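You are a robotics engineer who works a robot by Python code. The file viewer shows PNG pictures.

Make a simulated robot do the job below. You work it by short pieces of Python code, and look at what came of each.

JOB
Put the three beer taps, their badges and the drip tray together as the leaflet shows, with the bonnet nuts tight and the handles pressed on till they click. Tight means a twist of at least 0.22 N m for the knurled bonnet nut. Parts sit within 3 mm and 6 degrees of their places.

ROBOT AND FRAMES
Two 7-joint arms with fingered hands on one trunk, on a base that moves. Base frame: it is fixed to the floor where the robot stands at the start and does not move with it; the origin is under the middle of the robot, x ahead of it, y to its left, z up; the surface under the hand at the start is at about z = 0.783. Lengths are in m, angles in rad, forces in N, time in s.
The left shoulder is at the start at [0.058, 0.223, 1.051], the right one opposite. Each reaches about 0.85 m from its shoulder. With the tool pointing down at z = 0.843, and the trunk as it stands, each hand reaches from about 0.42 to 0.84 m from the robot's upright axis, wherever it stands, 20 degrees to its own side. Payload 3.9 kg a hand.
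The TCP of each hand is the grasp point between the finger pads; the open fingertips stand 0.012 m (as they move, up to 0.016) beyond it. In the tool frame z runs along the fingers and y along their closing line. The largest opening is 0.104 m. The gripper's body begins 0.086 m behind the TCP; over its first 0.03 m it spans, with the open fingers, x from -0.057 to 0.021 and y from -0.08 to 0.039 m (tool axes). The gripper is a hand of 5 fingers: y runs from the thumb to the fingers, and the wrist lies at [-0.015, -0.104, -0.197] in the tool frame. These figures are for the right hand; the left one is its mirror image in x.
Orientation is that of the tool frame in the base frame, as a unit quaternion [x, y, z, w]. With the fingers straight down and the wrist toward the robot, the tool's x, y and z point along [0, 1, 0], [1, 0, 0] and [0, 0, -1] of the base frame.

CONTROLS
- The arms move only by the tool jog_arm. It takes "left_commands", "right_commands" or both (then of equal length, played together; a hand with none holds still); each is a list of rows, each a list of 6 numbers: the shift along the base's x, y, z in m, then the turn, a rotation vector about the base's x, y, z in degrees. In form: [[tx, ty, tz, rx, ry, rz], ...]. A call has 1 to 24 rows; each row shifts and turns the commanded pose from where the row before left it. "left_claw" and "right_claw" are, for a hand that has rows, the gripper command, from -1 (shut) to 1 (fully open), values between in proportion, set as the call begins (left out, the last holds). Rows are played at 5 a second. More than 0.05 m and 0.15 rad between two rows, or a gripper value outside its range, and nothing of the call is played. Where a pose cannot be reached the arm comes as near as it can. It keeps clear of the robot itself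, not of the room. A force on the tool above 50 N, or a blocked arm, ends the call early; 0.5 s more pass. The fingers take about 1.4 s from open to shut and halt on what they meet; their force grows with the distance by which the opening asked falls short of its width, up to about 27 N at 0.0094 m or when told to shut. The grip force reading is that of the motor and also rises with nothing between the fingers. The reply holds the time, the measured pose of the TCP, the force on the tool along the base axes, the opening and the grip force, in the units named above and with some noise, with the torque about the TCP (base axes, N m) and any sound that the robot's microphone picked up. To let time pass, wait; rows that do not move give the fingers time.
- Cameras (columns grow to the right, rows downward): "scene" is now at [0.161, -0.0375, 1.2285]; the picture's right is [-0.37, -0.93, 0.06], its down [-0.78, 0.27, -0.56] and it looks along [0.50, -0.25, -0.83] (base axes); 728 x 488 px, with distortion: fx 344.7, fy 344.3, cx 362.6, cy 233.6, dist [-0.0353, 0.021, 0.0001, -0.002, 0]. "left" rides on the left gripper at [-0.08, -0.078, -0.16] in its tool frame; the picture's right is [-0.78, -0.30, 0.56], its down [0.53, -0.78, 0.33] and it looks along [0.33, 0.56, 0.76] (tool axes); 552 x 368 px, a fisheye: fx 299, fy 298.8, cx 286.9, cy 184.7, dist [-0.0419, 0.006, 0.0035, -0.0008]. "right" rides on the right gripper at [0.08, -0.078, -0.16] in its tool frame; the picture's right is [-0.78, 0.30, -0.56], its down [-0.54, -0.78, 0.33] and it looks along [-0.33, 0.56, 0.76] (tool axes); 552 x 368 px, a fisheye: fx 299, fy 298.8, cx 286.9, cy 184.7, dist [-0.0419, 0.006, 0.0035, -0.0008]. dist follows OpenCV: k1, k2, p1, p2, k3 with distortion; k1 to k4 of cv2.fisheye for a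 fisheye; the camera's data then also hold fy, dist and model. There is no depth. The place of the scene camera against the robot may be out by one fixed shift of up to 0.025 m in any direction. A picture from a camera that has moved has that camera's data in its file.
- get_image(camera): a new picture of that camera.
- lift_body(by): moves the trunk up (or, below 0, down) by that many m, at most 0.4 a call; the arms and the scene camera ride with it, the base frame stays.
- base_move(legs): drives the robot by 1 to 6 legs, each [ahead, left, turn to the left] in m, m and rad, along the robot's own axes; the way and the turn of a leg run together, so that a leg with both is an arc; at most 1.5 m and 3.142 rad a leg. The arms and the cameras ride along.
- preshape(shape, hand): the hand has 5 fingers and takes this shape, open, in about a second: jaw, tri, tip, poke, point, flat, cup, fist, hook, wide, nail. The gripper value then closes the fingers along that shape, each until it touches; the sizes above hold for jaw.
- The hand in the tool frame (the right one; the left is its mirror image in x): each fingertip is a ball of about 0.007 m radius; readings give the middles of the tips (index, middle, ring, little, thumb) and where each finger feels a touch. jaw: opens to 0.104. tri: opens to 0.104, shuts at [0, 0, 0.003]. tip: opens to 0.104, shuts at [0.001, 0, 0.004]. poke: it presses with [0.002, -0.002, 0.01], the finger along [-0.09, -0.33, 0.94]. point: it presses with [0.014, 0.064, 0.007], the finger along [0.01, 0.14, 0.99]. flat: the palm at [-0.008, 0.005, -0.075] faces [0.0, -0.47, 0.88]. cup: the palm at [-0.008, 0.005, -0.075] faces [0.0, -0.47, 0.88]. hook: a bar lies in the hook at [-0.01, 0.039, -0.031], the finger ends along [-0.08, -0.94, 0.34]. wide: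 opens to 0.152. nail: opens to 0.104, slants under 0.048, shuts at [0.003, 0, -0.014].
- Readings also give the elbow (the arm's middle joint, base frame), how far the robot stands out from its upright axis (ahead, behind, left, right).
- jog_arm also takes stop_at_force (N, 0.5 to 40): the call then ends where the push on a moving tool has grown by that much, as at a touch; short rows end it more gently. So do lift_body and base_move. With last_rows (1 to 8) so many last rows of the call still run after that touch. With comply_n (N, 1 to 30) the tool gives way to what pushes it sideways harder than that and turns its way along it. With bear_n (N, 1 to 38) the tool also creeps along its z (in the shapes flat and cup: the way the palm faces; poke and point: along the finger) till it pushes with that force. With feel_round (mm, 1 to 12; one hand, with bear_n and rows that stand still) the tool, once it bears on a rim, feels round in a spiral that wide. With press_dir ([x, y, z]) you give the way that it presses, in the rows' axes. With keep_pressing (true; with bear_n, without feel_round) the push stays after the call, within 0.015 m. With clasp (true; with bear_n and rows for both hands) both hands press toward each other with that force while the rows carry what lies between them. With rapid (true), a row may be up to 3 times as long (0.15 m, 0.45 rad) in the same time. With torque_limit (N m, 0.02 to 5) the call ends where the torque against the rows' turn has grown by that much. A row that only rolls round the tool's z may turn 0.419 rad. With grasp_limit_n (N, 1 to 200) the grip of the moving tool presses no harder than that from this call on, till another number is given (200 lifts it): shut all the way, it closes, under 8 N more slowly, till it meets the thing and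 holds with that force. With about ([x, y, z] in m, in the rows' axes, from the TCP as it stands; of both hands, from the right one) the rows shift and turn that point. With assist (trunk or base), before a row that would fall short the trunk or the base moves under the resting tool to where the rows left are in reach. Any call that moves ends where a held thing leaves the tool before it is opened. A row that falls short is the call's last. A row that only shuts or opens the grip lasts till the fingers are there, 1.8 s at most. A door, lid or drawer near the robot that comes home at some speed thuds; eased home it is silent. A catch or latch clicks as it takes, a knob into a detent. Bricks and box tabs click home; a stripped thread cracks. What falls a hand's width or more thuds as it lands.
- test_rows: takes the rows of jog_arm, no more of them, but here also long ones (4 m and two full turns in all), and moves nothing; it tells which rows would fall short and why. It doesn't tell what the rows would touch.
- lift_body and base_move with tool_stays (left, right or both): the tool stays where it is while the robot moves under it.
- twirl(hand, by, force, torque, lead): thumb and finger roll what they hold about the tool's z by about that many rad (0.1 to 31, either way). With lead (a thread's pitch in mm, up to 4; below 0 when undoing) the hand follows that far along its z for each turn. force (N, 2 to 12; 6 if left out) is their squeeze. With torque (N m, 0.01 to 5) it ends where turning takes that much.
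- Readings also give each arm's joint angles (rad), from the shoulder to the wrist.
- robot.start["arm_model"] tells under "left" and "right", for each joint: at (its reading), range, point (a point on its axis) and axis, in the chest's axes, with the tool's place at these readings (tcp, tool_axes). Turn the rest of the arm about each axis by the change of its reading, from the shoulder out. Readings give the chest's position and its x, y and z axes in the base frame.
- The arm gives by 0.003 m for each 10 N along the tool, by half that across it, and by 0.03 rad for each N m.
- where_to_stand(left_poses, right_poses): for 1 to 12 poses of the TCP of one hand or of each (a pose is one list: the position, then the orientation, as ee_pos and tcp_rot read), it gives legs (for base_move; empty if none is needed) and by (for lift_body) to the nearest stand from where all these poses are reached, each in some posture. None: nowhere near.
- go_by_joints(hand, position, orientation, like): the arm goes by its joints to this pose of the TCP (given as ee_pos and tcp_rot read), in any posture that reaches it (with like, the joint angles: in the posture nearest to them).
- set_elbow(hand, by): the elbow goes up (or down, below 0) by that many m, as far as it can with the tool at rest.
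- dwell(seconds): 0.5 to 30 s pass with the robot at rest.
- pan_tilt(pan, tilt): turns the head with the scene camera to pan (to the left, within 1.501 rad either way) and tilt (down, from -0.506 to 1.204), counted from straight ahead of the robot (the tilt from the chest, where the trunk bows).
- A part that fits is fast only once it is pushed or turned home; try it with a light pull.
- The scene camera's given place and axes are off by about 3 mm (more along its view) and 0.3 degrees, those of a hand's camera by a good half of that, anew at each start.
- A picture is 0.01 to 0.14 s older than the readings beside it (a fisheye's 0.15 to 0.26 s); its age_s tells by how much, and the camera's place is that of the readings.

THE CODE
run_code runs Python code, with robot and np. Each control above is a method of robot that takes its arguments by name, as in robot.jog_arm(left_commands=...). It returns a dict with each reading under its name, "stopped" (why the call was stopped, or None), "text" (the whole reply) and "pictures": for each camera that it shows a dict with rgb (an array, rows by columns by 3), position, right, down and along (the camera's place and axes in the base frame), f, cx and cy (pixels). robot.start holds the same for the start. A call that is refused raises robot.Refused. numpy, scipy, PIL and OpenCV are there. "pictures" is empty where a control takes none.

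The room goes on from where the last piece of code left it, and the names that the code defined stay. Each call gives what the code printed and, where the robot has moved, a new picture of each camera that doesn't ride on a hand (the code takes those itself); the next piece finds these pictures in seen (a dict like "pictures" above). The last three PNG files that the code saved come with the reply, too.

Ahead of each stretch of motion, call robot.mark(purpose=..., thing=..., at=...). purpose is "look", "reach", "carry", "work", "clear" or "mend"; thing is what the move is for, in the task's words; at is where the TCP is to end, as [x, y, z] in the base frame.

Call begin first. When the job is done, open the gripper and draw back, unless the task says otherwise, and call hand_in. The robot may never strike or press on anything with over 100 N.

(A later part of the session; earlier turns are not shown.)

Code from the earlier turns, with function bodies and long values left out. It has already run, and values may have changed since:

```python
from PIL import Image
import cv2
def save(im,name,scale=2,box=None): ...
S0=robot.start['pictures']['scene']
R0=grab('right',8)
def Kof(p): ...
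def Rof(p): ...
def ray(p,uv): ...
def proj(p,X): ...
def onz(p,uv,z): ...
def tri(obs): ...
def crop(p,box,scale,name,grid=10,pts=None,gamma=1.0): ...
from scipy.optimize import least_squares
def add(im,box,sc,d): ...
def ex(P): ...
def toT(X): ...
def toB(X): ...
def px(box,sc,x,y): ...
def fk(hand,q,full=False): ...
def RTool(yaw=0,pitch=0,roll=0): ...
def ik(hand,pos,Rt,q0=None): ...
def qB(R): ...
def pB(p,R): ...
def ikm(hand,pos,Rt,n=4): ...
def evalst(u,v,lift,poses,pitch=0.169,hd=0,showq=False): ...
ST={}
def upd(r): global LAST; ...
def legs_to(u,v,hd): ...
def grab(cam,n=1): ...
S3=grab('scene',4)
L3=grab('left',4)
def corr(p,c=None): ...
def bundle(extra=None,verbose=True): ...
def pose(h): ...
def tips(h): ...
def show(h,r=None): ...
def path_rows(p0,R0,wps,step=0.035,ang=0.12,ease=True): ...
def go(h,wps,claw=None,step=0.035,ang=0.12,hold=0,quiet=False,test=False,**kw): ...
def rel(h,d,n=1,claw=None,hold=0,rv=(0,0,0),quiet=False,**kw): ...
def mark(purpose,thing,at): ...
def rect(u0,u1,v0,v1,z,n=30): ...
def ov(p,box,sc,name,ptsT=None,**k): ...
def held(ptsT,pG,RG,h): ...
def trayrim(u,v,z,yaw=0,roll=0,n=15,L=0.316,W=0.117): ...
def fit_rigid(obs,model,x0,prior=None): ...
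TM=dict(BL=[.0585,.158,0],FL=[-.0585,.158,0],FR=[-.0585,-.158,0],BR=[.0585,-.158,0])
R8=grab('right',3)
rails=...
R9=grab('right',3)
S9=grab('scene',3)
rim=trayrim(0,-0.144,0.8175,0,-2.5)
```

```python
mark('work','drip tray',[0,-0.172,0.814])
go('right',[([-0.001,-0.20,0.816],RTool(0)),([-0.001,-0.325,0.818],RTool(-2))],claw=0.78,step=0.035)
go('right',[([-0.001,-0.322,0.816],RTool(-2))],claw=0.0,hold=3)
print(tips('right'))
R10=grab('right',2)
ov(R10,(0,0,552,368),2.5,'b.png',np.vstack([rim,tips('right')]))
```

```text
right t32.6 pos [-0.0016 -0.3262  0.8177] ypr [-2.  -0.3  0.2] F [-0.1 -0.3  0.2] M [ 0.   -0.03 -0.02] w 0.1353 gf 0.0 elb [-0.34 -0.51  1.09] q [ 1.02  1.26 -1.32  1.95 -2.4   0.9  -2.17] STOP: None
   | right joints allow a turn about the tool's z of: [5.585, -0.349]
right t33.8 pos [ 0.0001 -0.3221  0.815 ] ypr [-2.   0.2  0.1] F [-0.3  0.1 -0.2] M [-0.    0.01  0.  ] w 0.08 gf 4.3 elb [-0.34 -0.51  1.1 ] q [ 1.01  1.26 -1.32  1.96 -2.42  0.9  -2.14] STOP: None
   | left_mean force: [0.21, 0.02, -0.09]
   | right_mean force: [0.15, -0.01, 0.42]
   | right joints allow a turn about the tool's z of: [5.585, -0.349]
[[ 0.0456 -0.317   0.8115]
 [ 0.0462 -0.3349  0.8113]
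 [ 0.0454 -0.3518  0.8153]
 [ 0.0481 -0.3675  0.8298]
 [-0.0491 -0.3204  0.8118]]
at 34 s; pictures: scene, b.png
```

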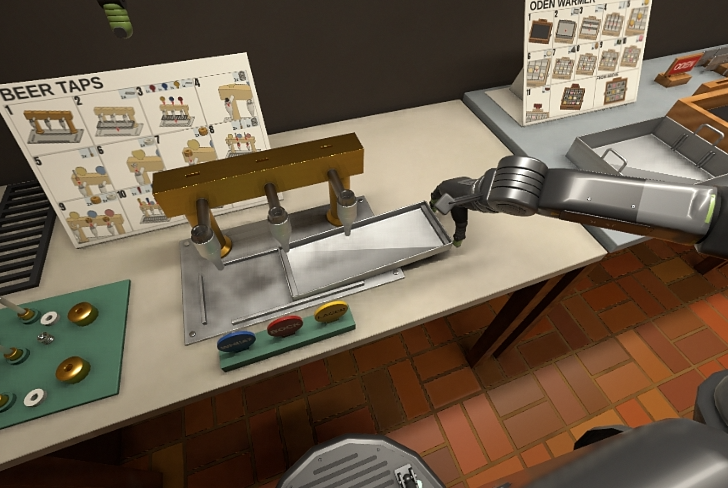

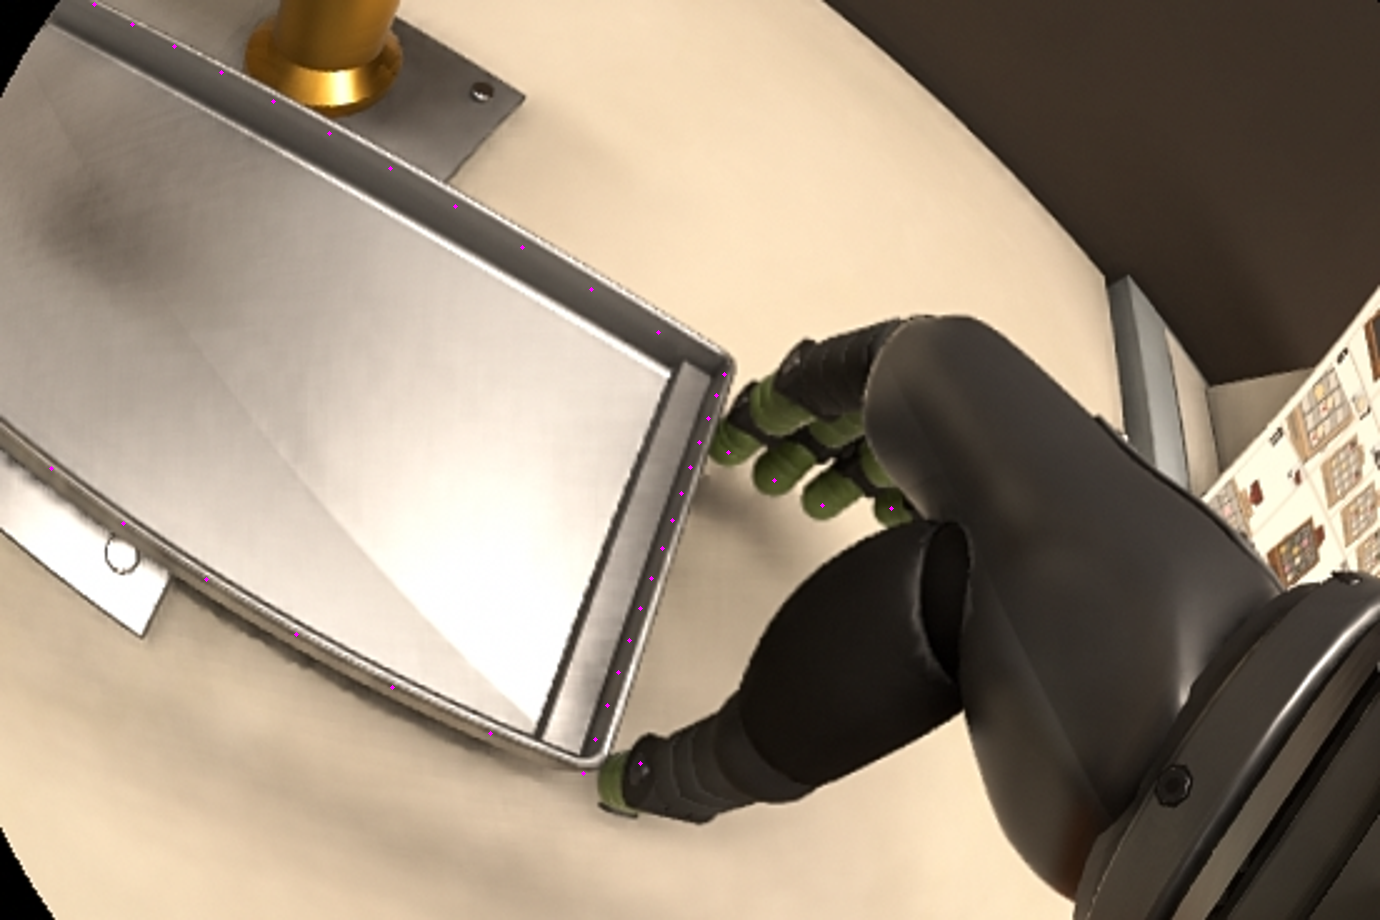

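```python
S10=grab('scene',2)
x=fit_rigid([(R10,'BR',px((0,0),2.5,737,357)),(R10,'FR',px((0,0),2.5,603,775)),(R9,'BL',px((0,0),2.5,314,97)),(R9,'FL',px((0,0),2.5,12,394)),(S9,'FL',px((230,170),5.5,343,700)),(S9,'FR',px((230,170),5.5,1228,402))],TM,[0,-0.144,0.817,0,0,0])
go('right',[([0.001,-0.30,0.817],RTool(-2)),([0.0,-0.20,0.814],RTool(-2))],step=0.009,stop_at_force=10)
print(tips('right'))
R11=grab('right',2); S11=grab('scene',2)
p,R=pose('right'); rim=trayrim(0,p[1]+0.010+0.158,0.815,0,-1.5)
ov(R11,(0,0,552,368),2.5,'b.png',np.vstack([rim,tips('right')]))
ov(S11,(180,170,430,360),5.5,'a.png',rim)
```

```text
fit [-0.0006 -0.1442  0.8221] [-3.8954  0.1715  0.365 ] res [ 1.   1.  -0.5 -0.8 -0.4 -0.  -0.1 -0.2  0.   0.6  0.6 -0.9]
right t39.3 pos [-0.0001 -0.1992  0.8158] ypr [-2.1 -0.   0. ] F [ 0.8 -1.1  0. ] M [ 0.01  0.   -0.03] w 0.0742 gf 0.1 elb [-0.27 -0.46  1.05] q [ 1.04  0.96 -1.35  2.04 -2.59  1.22 -1.91] STOP: None
   | right_touch: [[0.0124, 0.0455, -0.0004], -, -, -, -]
   | right joints allow a turn about the tool's z of: [5.411, -0.698]
[[ 0.0456 -0.1954  0.8119]
 [ 0.0448 -0.2124  0.8121]
 [ 0.0452 -0.2291  0.816 ]
 [ 0.0448 -0.2433  0.8295]
 [-0.0458 -0.197   0.8134]]
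at 39 s; pictures: scene, b.png, a.png
```

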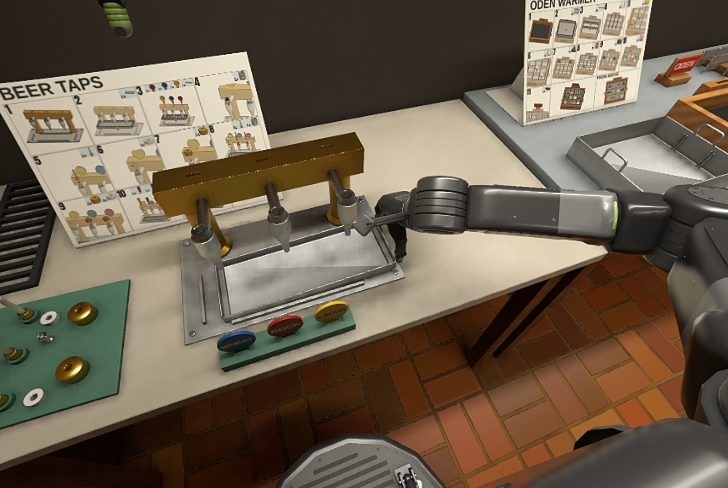

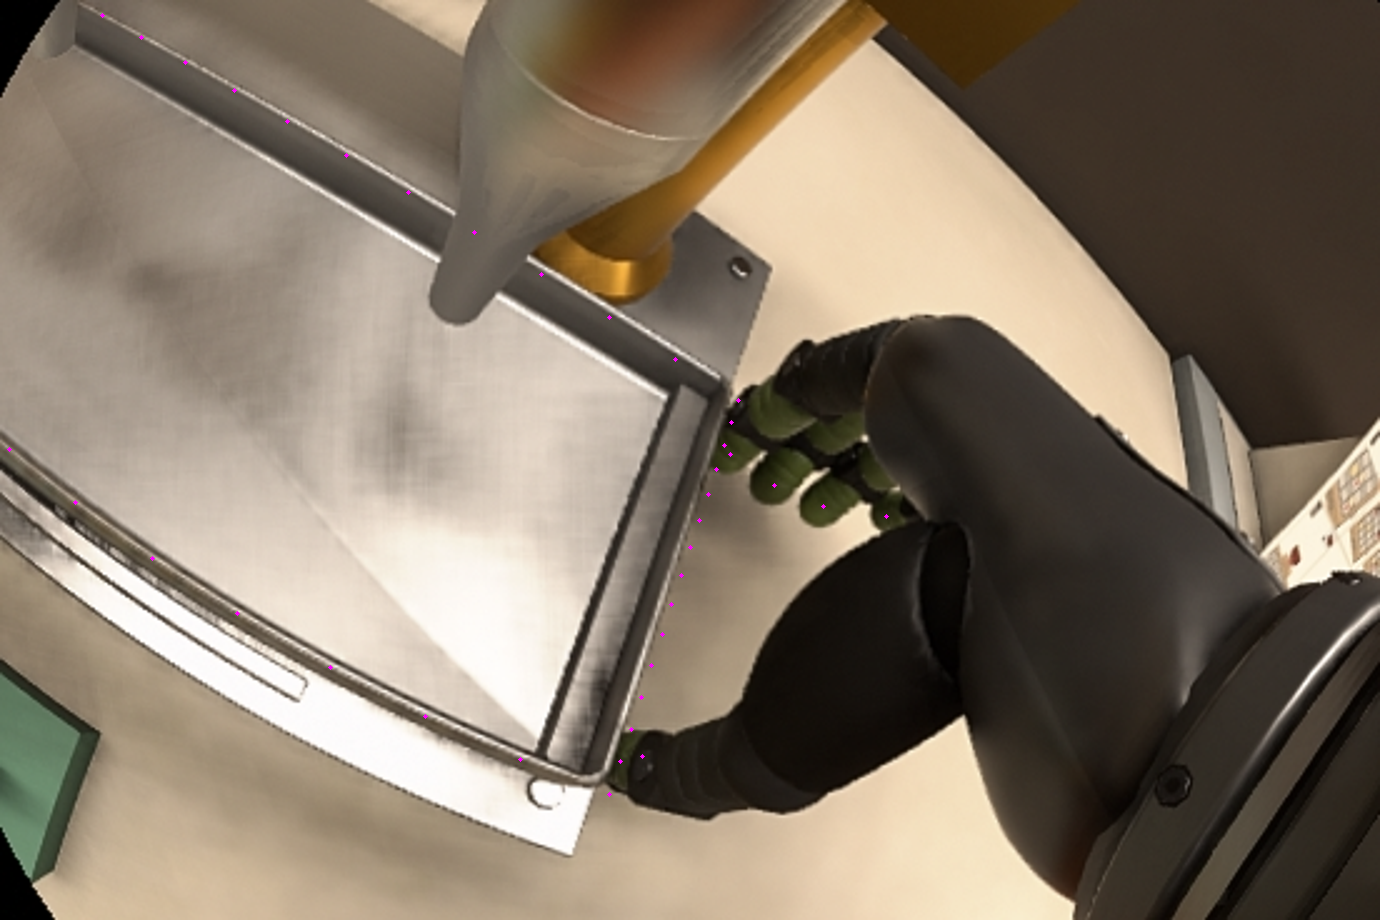

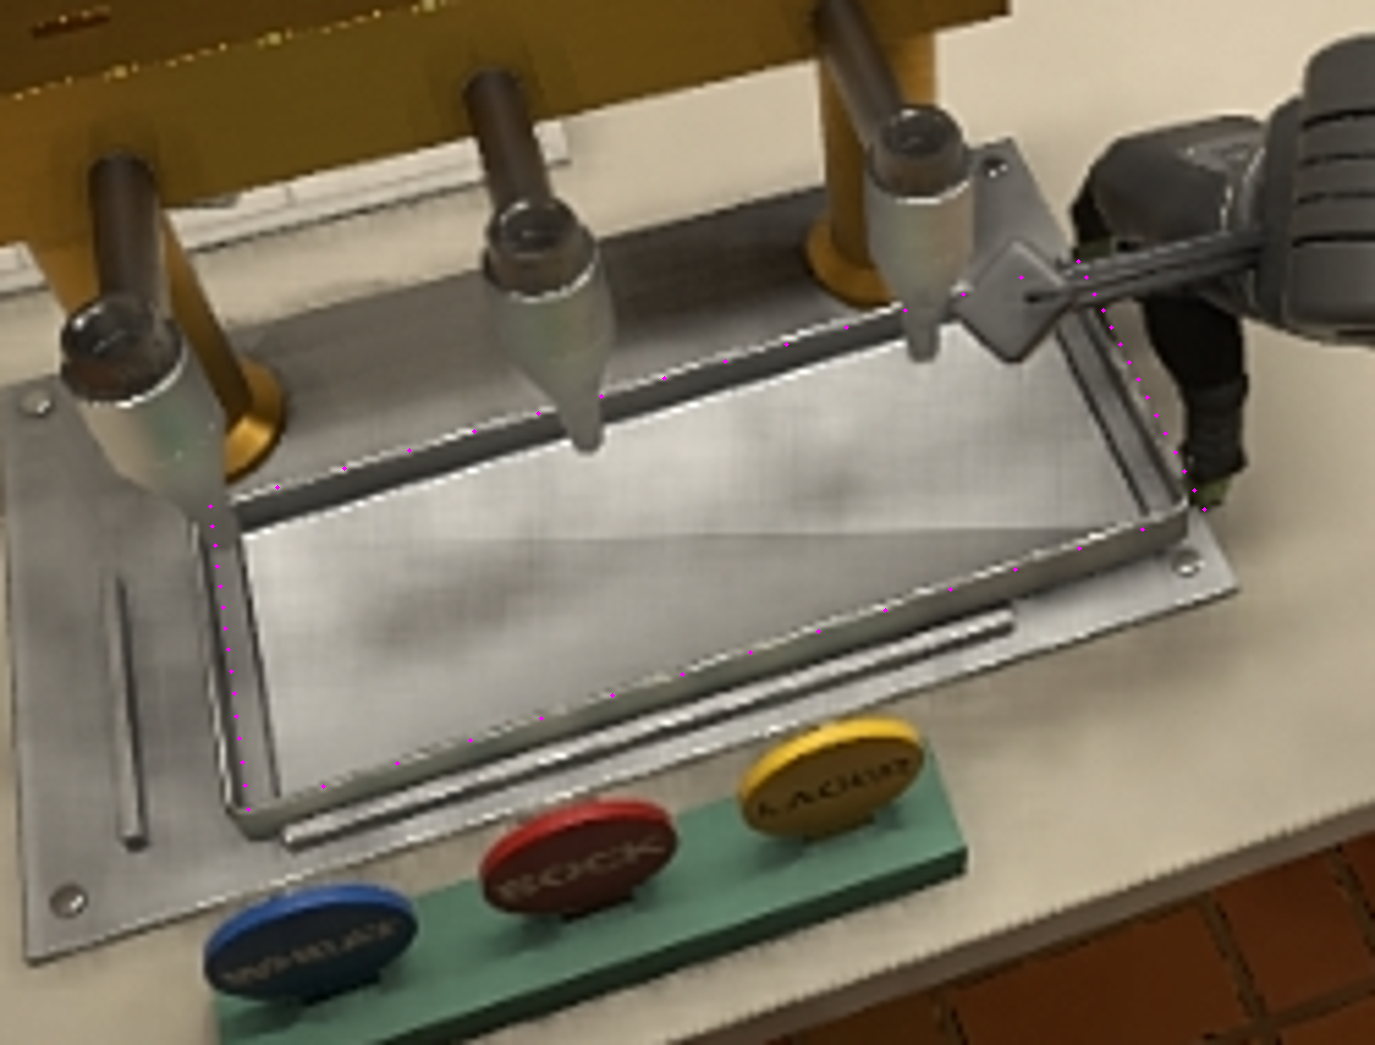

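```python
b=(180,170)
x=fit_rigid([(R11,'BR',px((0,0),2.5,733,378)),(R11,'FR',px((0,0),2.5,603,790)),(S11,'FL',px(b,5.5,228,817)),(S11,'FR',px(b,5.5,1189,507))],TM,[0,-0.025,0.815,0,0,0],prior=lambda x:[x[4]/0.003,(x[3]+0.03)/0.005])
p,R=pose('right')
go('right',[([0.0,p[1]-x[1]-0.001,0.8115],RTool(-2))],step=0.004,stop_at_force=6)
R12=grab('right',2); S12=grab('scene',2)
rim=trayrim(0,0,0.810,0,0)
ov(R12,(0,0,552,368),2.5,'b.png',np.vstack([rim,tips('right')]))
ov(S12,(180,170,430,360),5.5,'a.png',rim)
```

```text
fit [-0.0024 -0.0253  0.8214] [-1.6936  0.0053  0.7565] res [ 0.3  0.2 -0.4 -0.2 -0.2  0.4  0.5 -0.8  0.   0.1]
right t41.5 pos [-0.0002 -0.1748  0.812 ] ypr [-2.1 -0.   0. ] F [ 1.  -0.8  0. ] M [-0.02  0.04 -0.04] w 0.0741 gf 0.0 elb [-0.26 -0.45  1.04] q [ 1.04  0.9  -1.36  2.04 -2.62  1.27 -1.87] STOP: None
   | right_touch: [[0.0123, 0.0457, -0.0033], -, -, -, -]
   | right joints allow a turn about the tool's z of: [5.236, -0.698]
at 41 s; pictures: scene, b.png, a.png
```

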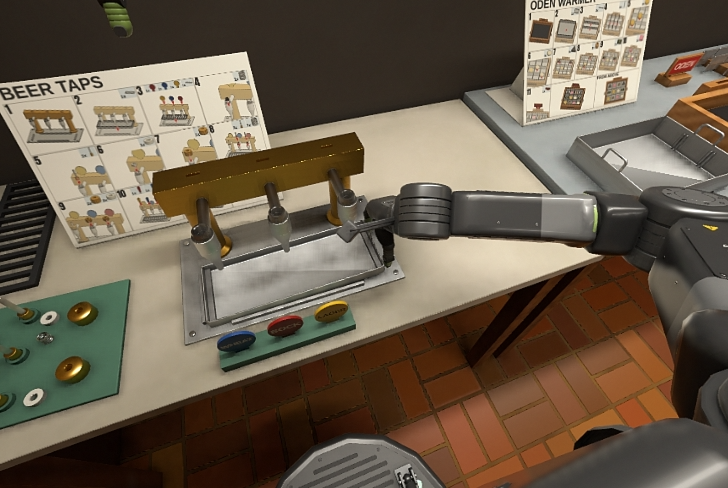

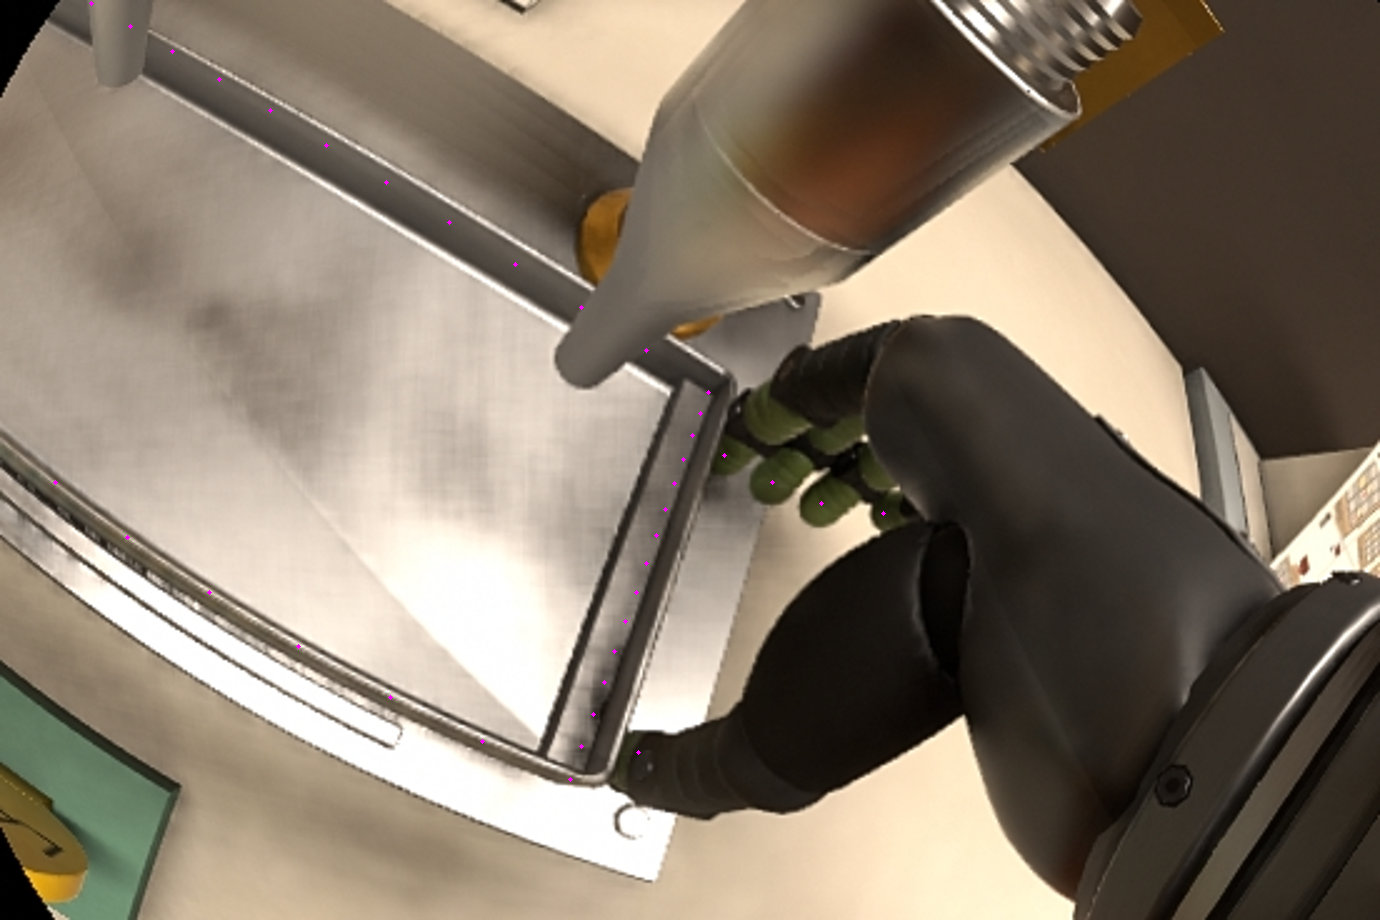

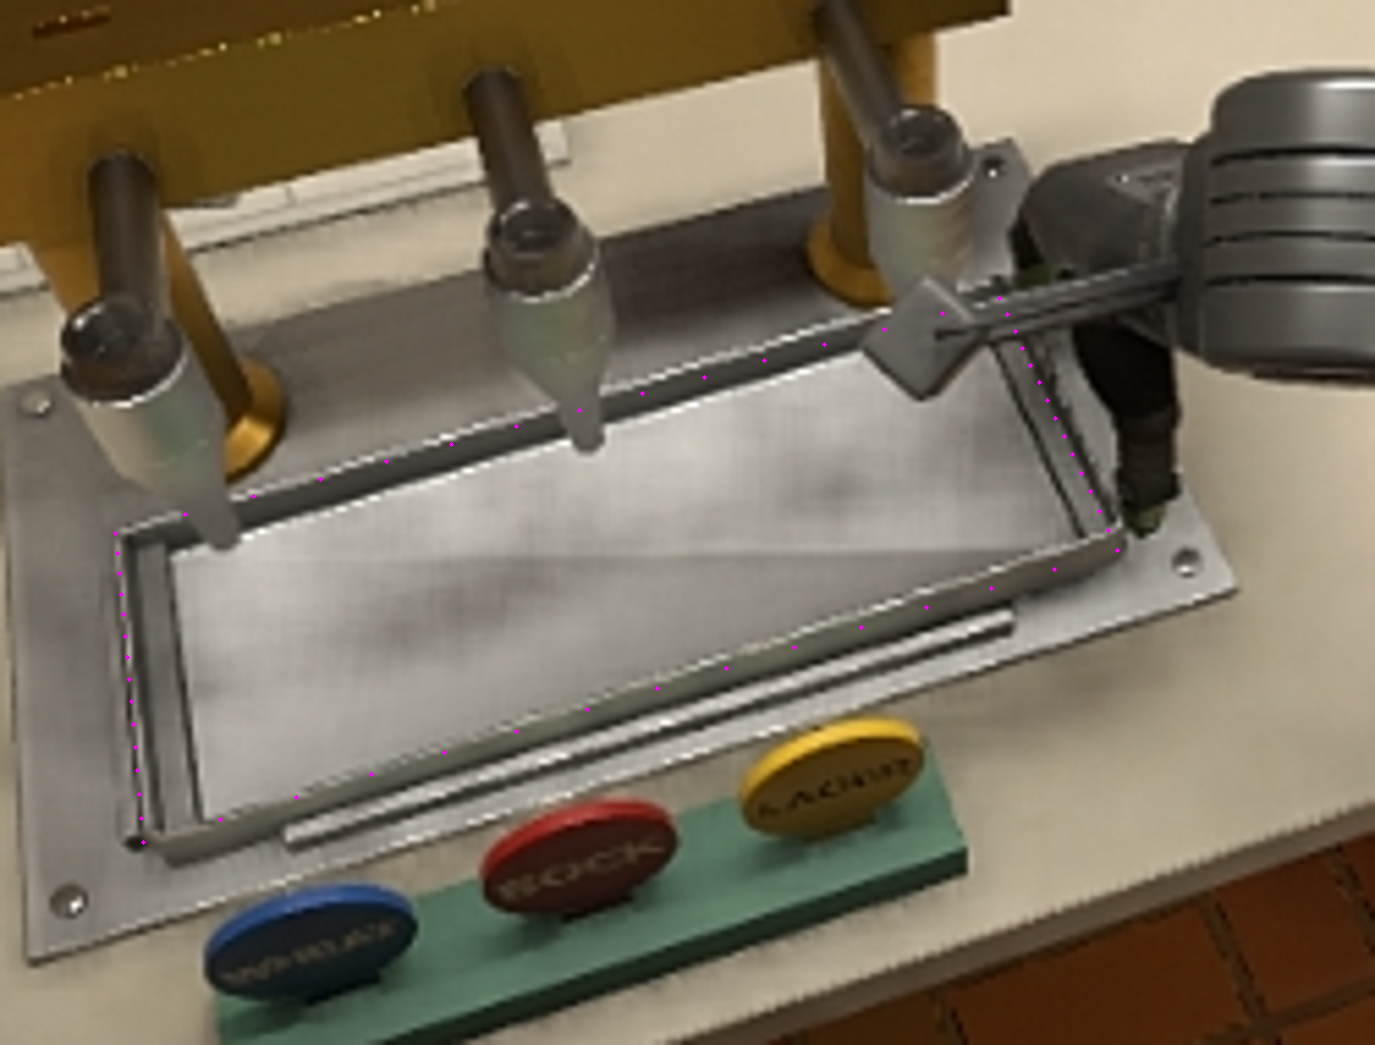

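```python
rel('right',[0,0.004,-0.001],n=4,hold=2,stop_at_force=4)
R12=grab('right',2); S12=grab('scene',2)
rim=trayrim(0,0,0.812,0,0)
ov(R12,(0,0,552,368),2.5,'b.png',np.vstack([rim,tips('right')]))
ov(S12,(180,170,430,360),5.5,'a.png',rim)
```

```text
right t43.1 pos [-0.0006 -0.1713  0.812 ] ypr [-2.1 -0.   0. ] F [-0.5 -2.2  0.8] M [ 0.01  0.   -0.05] w 0.0754 gf 0.1 elb [-0.25 -0.44  1.04] q [ 1.04  0.88 -1.36  2.03 -2.62  1.28 -1.87] STOP: None
   | left_mean force: [0.15, 0.11, -0.02]
   | right_mean force: [-0.32, -1.37, 0.42]
   | right_touch: [[0.012, 0.0448, 0.0042], -, -, -, -]
   | right joints allow a turn about the tool's z of: [5.236, -0.873]
at 43 s; pictures: scene, b.png, a.png
```

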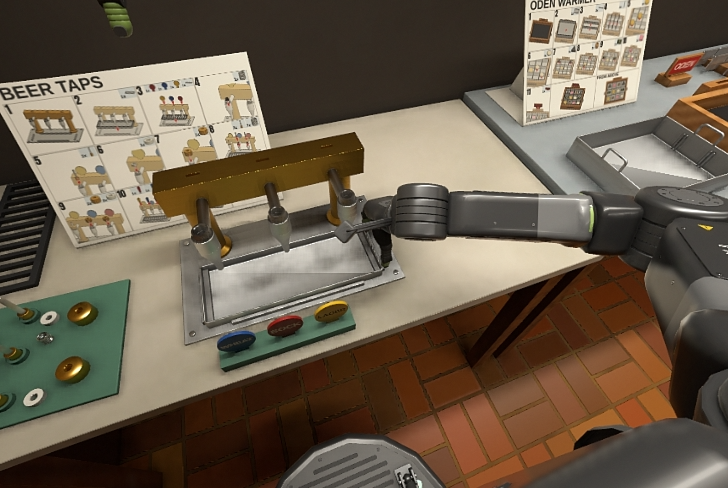

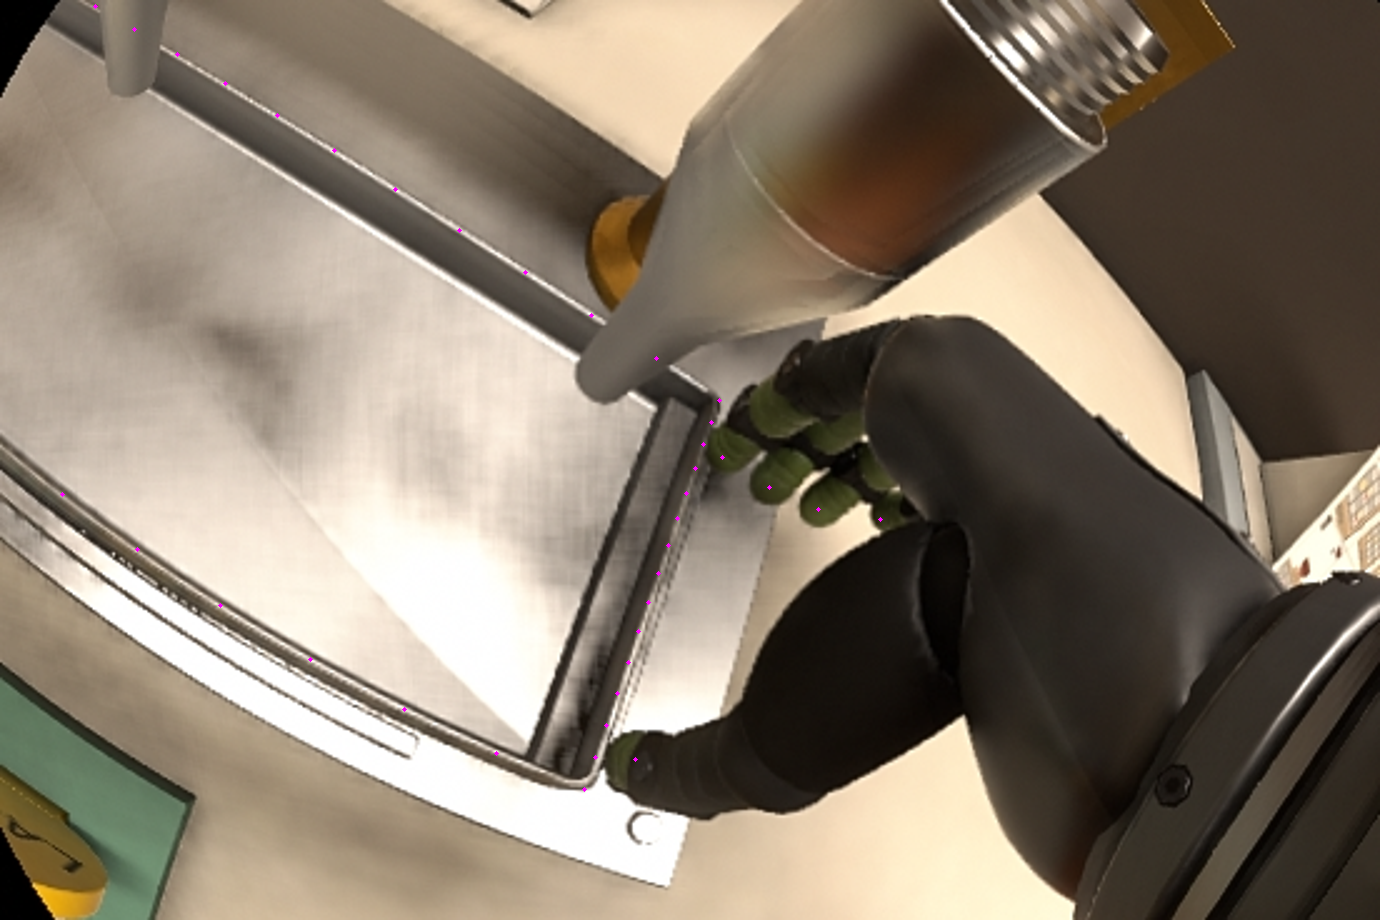

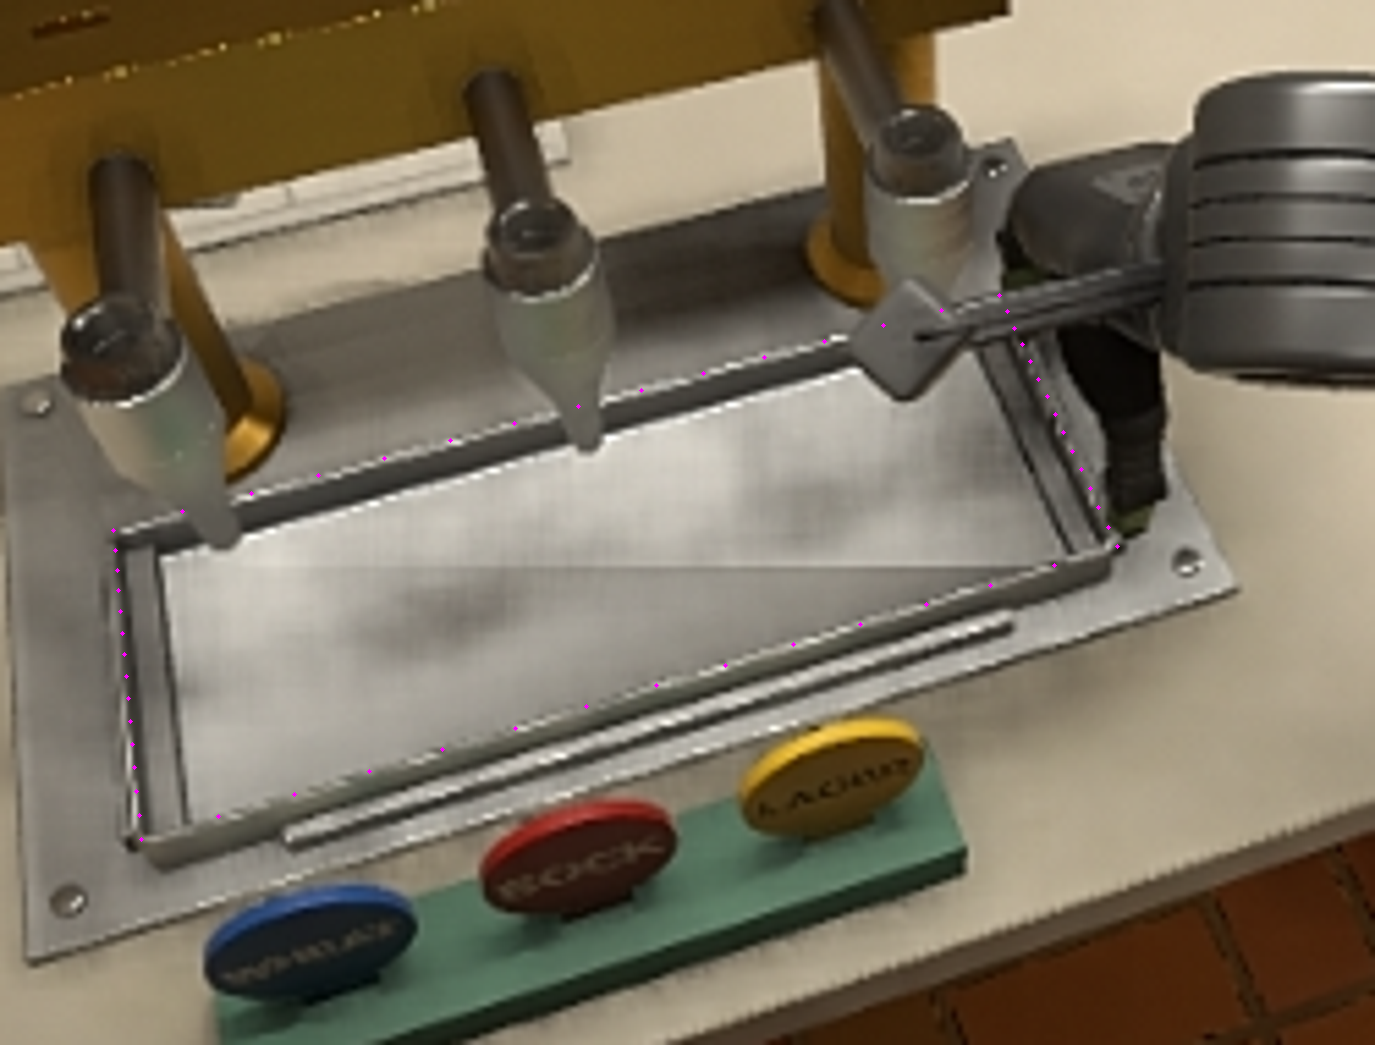

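```python
mark('clear','drip tray',[-0.125,-0.17,0.90])
go('right',[([-0.003,-0.187,0.835],RTool(0)),([-0.08,-0.187,0.89],None),([-0.122,-0.13,0.905],None),([-0.122,-0.035,0.905],None)],step=0.035)
mark('reach','yellow badge',[-0.12,-0.035,0.85])
r=upd(robot.preshape(shape='tri',hand='right')); print(ST['right_fingertips'])
r=upd(robot.pan_tilt(pan=0.0,tilt=0.85))
R13=grab('right',3); S13=grab('scene',3)
def circ(c,r,axis='z',n=24):
    t=np.linspace(0,2*np.pi,n,endpoint=False); a,b=np.cos(t)*r,np.sin(t)*r; z=0*t
    return np.array(c)+{'z':np.c_[a,b,z],'u':np.c_[z,a,b]}[axis]
bd=np.vstack([circ([-0.123,v,0.834],0.028,'u') for v in (0.108,0.036,-0.036)])
ov(R13,(0,0,552,368),2.5,'b.png',bd)
ov(S13,(200,100,540,400),4,'a.png',bd)
```

```text
right t44.8 pos [-0.1124 -0.1517  0.9023] ypr [-0.3  0.2  0. ] F [ 0.4 -0.2  0. ] M [ 0.   -0.01  0.02] w 0.0736 gf 0.1 elb [-0.26 -0.46  1.06] q [ 1.13  0.97 -1.3   2.51 -2.5   1.63 -1.72] STOP: None
   | right hand out of reach, approached as far as the arm can: row 6 (row 6: joint 4 at its end (1 is at the shoulder); short by 0.009 m and 0.0 rad)
   | right joints allow a turn about the tool's z of: [5.061, -0.873]
[[0.0093, 0.0591, 0.0029], [-0.0096, 0.0583, 0.0046], [-0.0247, -0.008, -0.0503], [-0.0371, -0.0094, -0.058], [0.0, -0.0578, 0.0019]]
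at 47 s; pictures: scene, b.png, a.png
```

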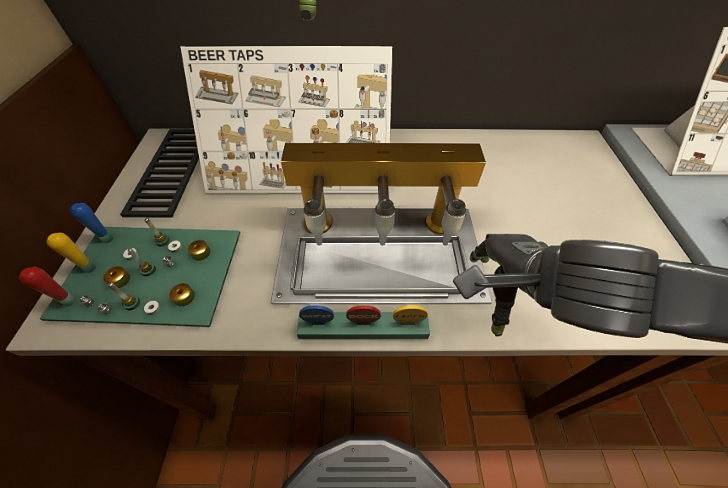

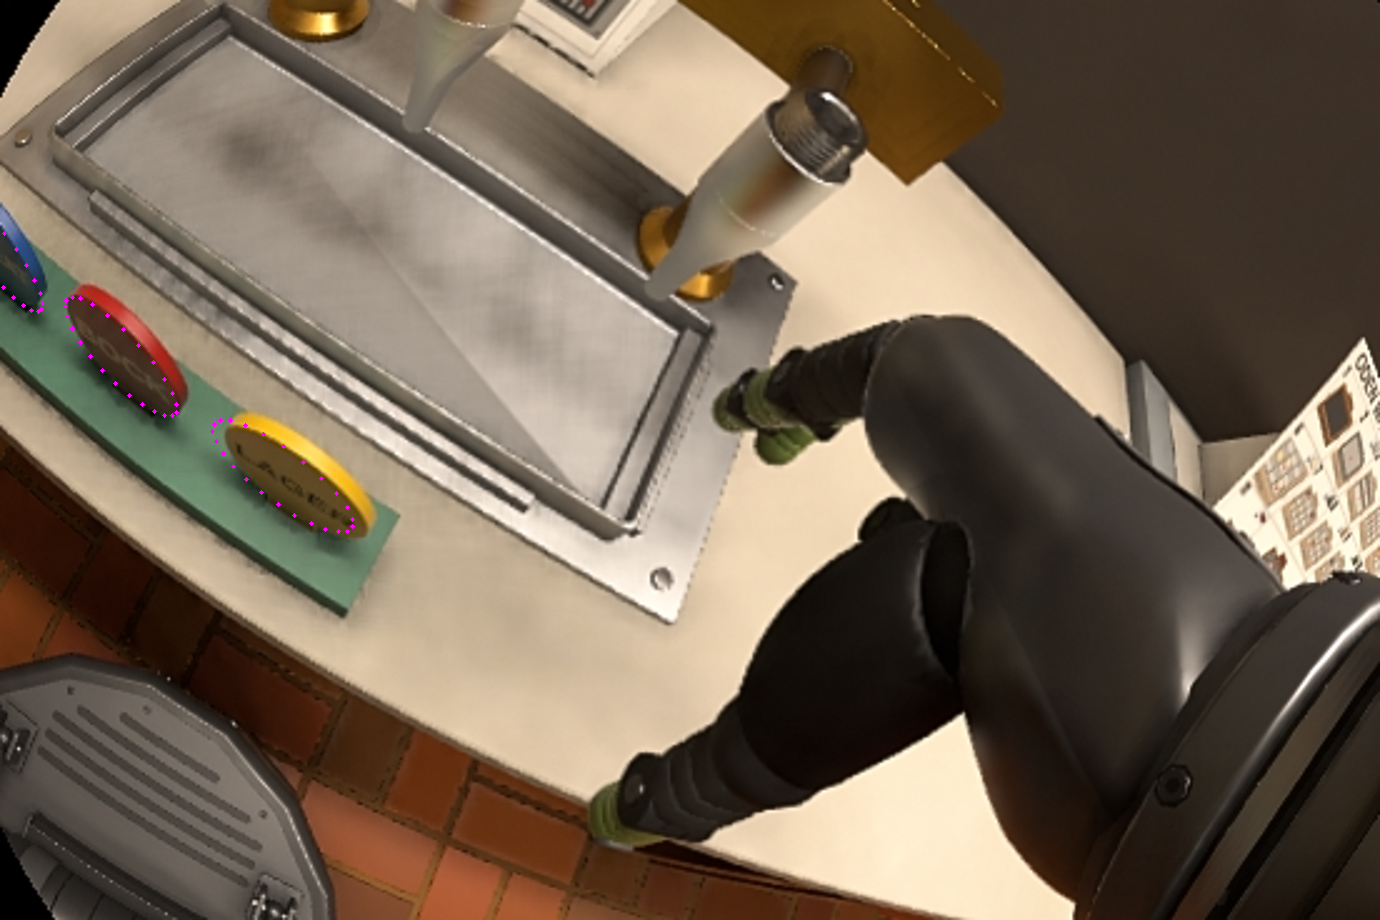

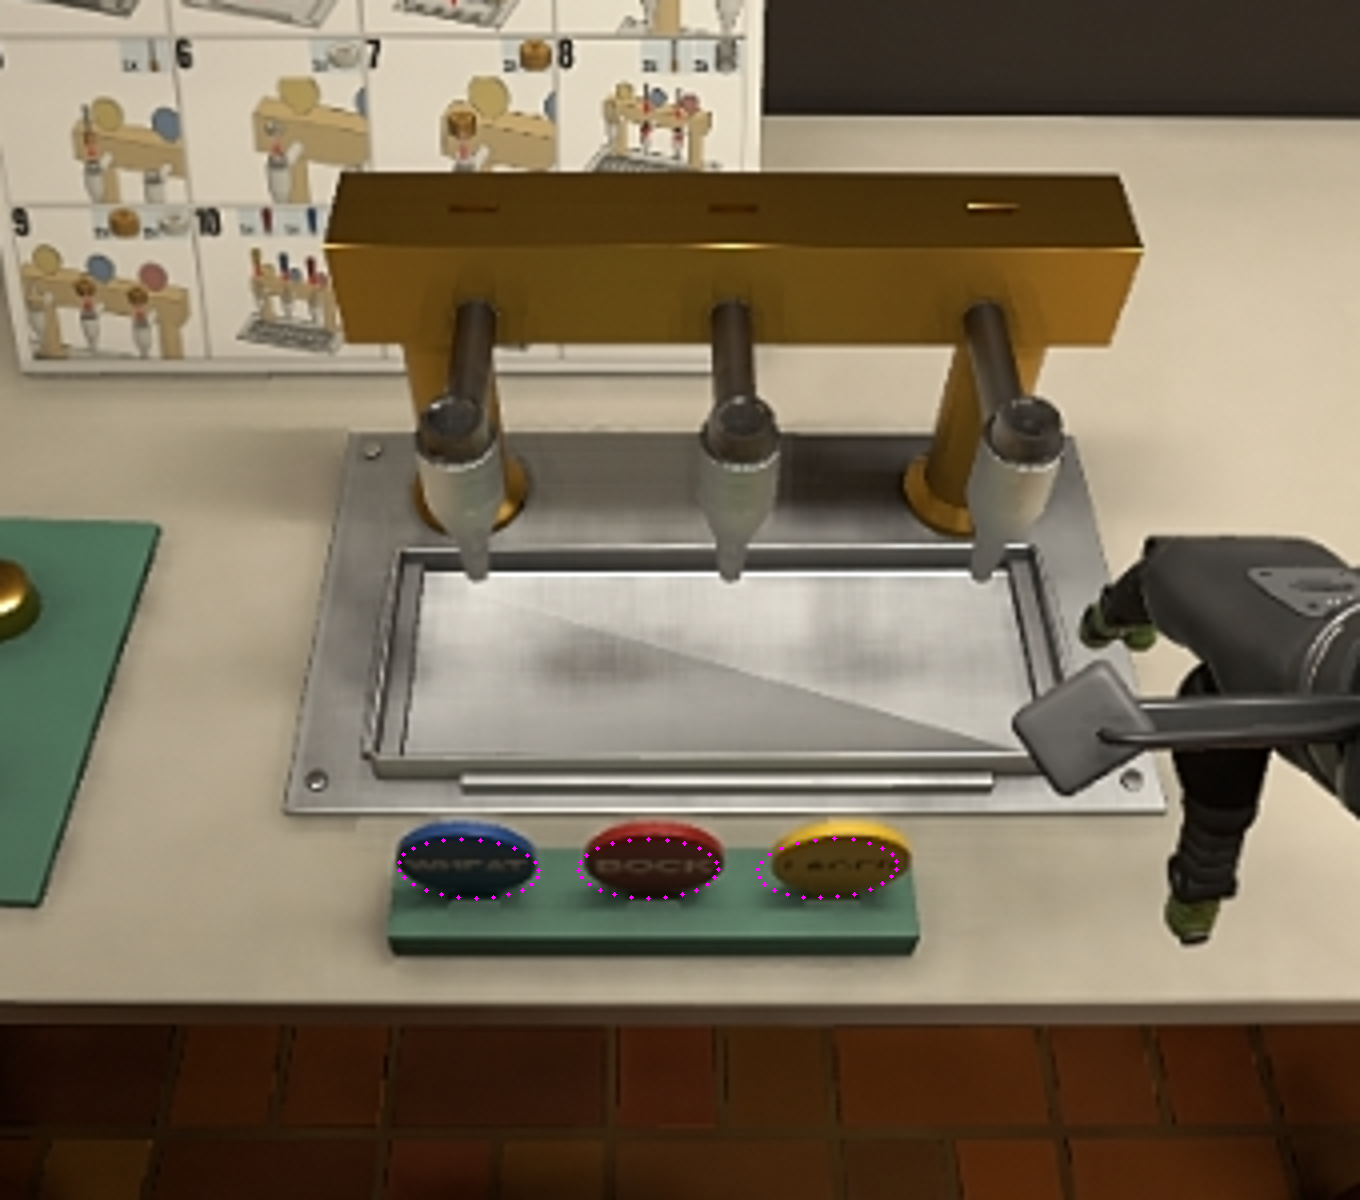

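```python
from scipy.ndimage import map_coordinates, gaussian_filter
from scipy.spatial import ConvexHull
def hsv(im): return cv2.cvtColor(np.clip(im,0,255).astype(np.uint8).reshape(-1,1,3),cv2.COLOR_RGB2HSV).reshape(-1,3).astype(float)
COL={'yellow':lambda h:(h[:,0]>14)&(h[:,0]<32)&(h[:,1]>150),'red':lambda h:((h[:,0]<9)|(h[:,0]>170))&(h[:,1]>110),'blue':lambda h:(h[:,0]>92)&(h[:,0]<125)&(h[:,1]>60),
     'white':lambda h:(h[:,1]<75)&(h[:,2]>90),'brass':lambda h:(h[:,0]>8)&(h[:,0]<40)&(h[:,1]>100),'any':lambda h:h[:,0]>-1,'mat':lambda h:(h[:,0]>45)&(h[:,0]<95)&(h[:,1]>35)}
def sample(im,uv):
    return np.stack([map_coordinates(im[...,c],[uv[...,1],uv[...,0]],order=1,mode='nearest') for c in range(3)],-1)
def fit_sil(pics,model,x0,col='any',prior=None,ks=(5,3,2,1.5),out=None,valid=None,thr=6,verbose=True,sig=0.4):
    "model(x)-> list of convex point sets (T frame). Edge search along the outline's normals."
    x=np.array(x0,float); qs=[corr(p) for p in pics]
    ims=[gaussian_filter(p.get('rgbf',p['rgb'].astype(np.float32)),(0.5,0.5,0)) for p in pics]
    for k in ks:
        terms=[]; M=model(x)
        for pi,(q,im) in enumerate(zip(qs,ims)):
            U=[proj(q,toB(m)) for m in M]; Hs=[ConvexHull(u).vertices for u in U]
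            for j,(u,hv) in enumerate(zip(U,Hs)):
                A=[];B=[];T=[]
                acc=0
                for a,b in zip(hv,np.roll(hv,-1)):
                    L=np.linalg.norm(u[b]-u[a])
                    while acc<L: A.append(a);B.append(b);T.append(acc/L); acc+=1.0
                    acc-=L
                A=np.array(A);B=np.array(B);T=np.array(T)[:,None]
                pt=proj(q,toB(M[j][A]*(1-T)+M[j][B]*T)).reshape(-1,2); d=u[B]-u[A]; d/=np.linalg.norm(d,axis=1)[:,None]; nrm=np.c_[d[:,1],-d[:,0]]
                ok=(pt[:,0]>4)&(pt[:,1]>4)&(pt[:,0]<im.shape[1]-5)&(pt[:,1]<im.shape[0]-5)
                for j2,(u2,h2) in enumerate(zip(U,Hs)):
                    if j2!=j:
                        poly=u2[h2].astype(np.float32); ok&=np.array([cv2.pointPolygonTest(poly,(float(a),float(b)),True)<-1.0 for a,b in pt])
                s=np.arange(-k-0.5,k+0.51,0.25); prof=sample(im,pt[:,None,:]+s[None,:,None]*nrm[:,None,:])
                g=np.linalg.norm(prof[:,4:]-prof[:,:-4],axis=2); sg=s[2:-2]
                cj=col[j] if isinstance(col,(list,tuple)) else col
                allp=pt[:,None,:]+sg[None,:,None]*nrm[:,None,:]
                cin=COL[cj](hsv(sample(im,allp-1.5*nrm[:,None,:]))).reshape(g.shape)
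                co=hsv(sample(im,allp+1.5*nrm[:,None,:]))
                cout=(COL[out](co) if out else (~COL[cj](co) if cj!='any' else co[:,0]>-1)).reshape(g.shape)
                gg=g*(cin&cout); i=gg.argmax(1); ii=np.arange(len(i)); ok&=(gg.max(1)>thr)&(i>0)&(i<len(sg)-1)
                i=np.clip(i,1,len(sg)-2); y0,y1,y2=g[ii,i-1],g[ii,i],g[ii,i+1]; ok&=(y1>=y0)&(y1>=y2)
                off=sg[i]+0.25*np.clip(0.5*(y0-y2)/(y0-2*y1+y2-1e-9),-1,1)
                if valid is not None: ok&=valid(pi,j,pt)
                if ok.any(): terms.append((pi,j,A[ok],B[ok],T[ok],(pt+off[:,None]*nrm)[ok],nrm[ok]))
        def f(x):
            M=model(x); r=[((proj(qs[pi],toB(M[j][A]*(1-T)+M[j][B]*T)).reshape(-1,2)-e)*n).sum(1)/sig for pi,j,A,B,T,e,n in terms]
            if prior is not None: r.append(np.array(prior(x),float))
            return np.concatenate(r)
        s_=least_squares(f,x,loss='cauchy',x_scale=0.001,max_nfev=15); x=s_.x
    if verbose: print('sil',x,'n',[(pi,j,len(A)) for pi,j,A,*_ in terms],'med res px %.2f'%(np.median(np.abs(s_.fun))*sig))
    return x
def outline(p,M):
    q=corr(p); o=[]
    for m in M:
        u=proj(q,toB(m)); hv=ConvexHull(u).vertices
        for a,b in zip(hv,np.roll(hv,-1)):
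            n=max(1,int(np.linalg.norm(u[b]-u[a])/2)); t=np.arange(n)[:,None]/n; o.append(proj(q,toB(m[a]*(1-t)+m[b]*t)).reshape(-1,2))
    return np.vstack(o)
def zoom(p,cT,half=0.04,M=None,pts=None,size=600,gamma=1.0):
    q=corr(p); c=proj(q,toB(cT)); hp=int(max(12,half*p['f']/np.linalg.norm(toB(cT)-q['position'])))
    box=(int(c[0])-hp,int(c[1])-hp,int(c[0])+hp,int(c[1])+hp); sc=size/(2*hp)
    a=crop(p,box,sc,None,grid=0,gamma=gamma); a=cv2.resize(a,(size,size))
    o=[]
    if M is not None: o.append(outline(p,M))
    if pts is not None: o.append(proj(q,toB(pts)).reshape(-1,2))
    for u,v in (np.vstack(o) if o else []):
        if abs(u)<3000 and abs(v)<3000: cv2.circle(a,(int(round((u+.5-box[0])*sc)),int(round((v+.5-box[1])*sc))),1,(255,0,255),-1)
    cv2.putText(a,'%d %d x%.3f'%(box[0],box[1],sc),(4,14),0,0.45,(0,255,255),1)
    return a
def panel(name,*ims): Image.fromarray(np.hstack(ims)).save(name)
def disc(x):
    return [np.vstack([circ([x[0]+s*x[4]/2,x[1],x[2]],x[3],'u',48) for s in (-1,1)])]
BD={}
for nm,v in [('yellow',-0.04),('red',0.034),('blue',0.108)]:
    BD[nm]=fit_sil([R13,S13,S3,R8,R0,S0] ,disc,[-0.119,v,0.836,0.028,0.006],col=nm,ks=(4,3,2,1.5))
panel('a.png',*[zoom(p,BD['yellow'][:3],0.045,disc(BD['yellow']),size=460) for p in (R13,S13,R8)])
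```

```text
sil [-0.121  -0.0415  0.838   0.0278  0.0049] n [(0, 0, 124), (1, 0, 62), (2, 0, 63), (3, 0, 33), (4, 0, 47), (5, 0, 94)] med res px 0.26
sil [-0.1205  0.0335  0.8378  0.0275  0.0047] n [(0, 0, 73), (1, 0, 41), (2, 0, 45), (4, 0, 61), (5, 0, 76)] med res px 0.20
sil [-0.1206  0.1084  0.8383  0.0277  0.0047] n [(0, 0, 33), (1, 0, 43), (2, 0, 56), (4, 0, 66), (5, 0, 76)] med res px 0.20
at 47 s; pictures: a.png
```

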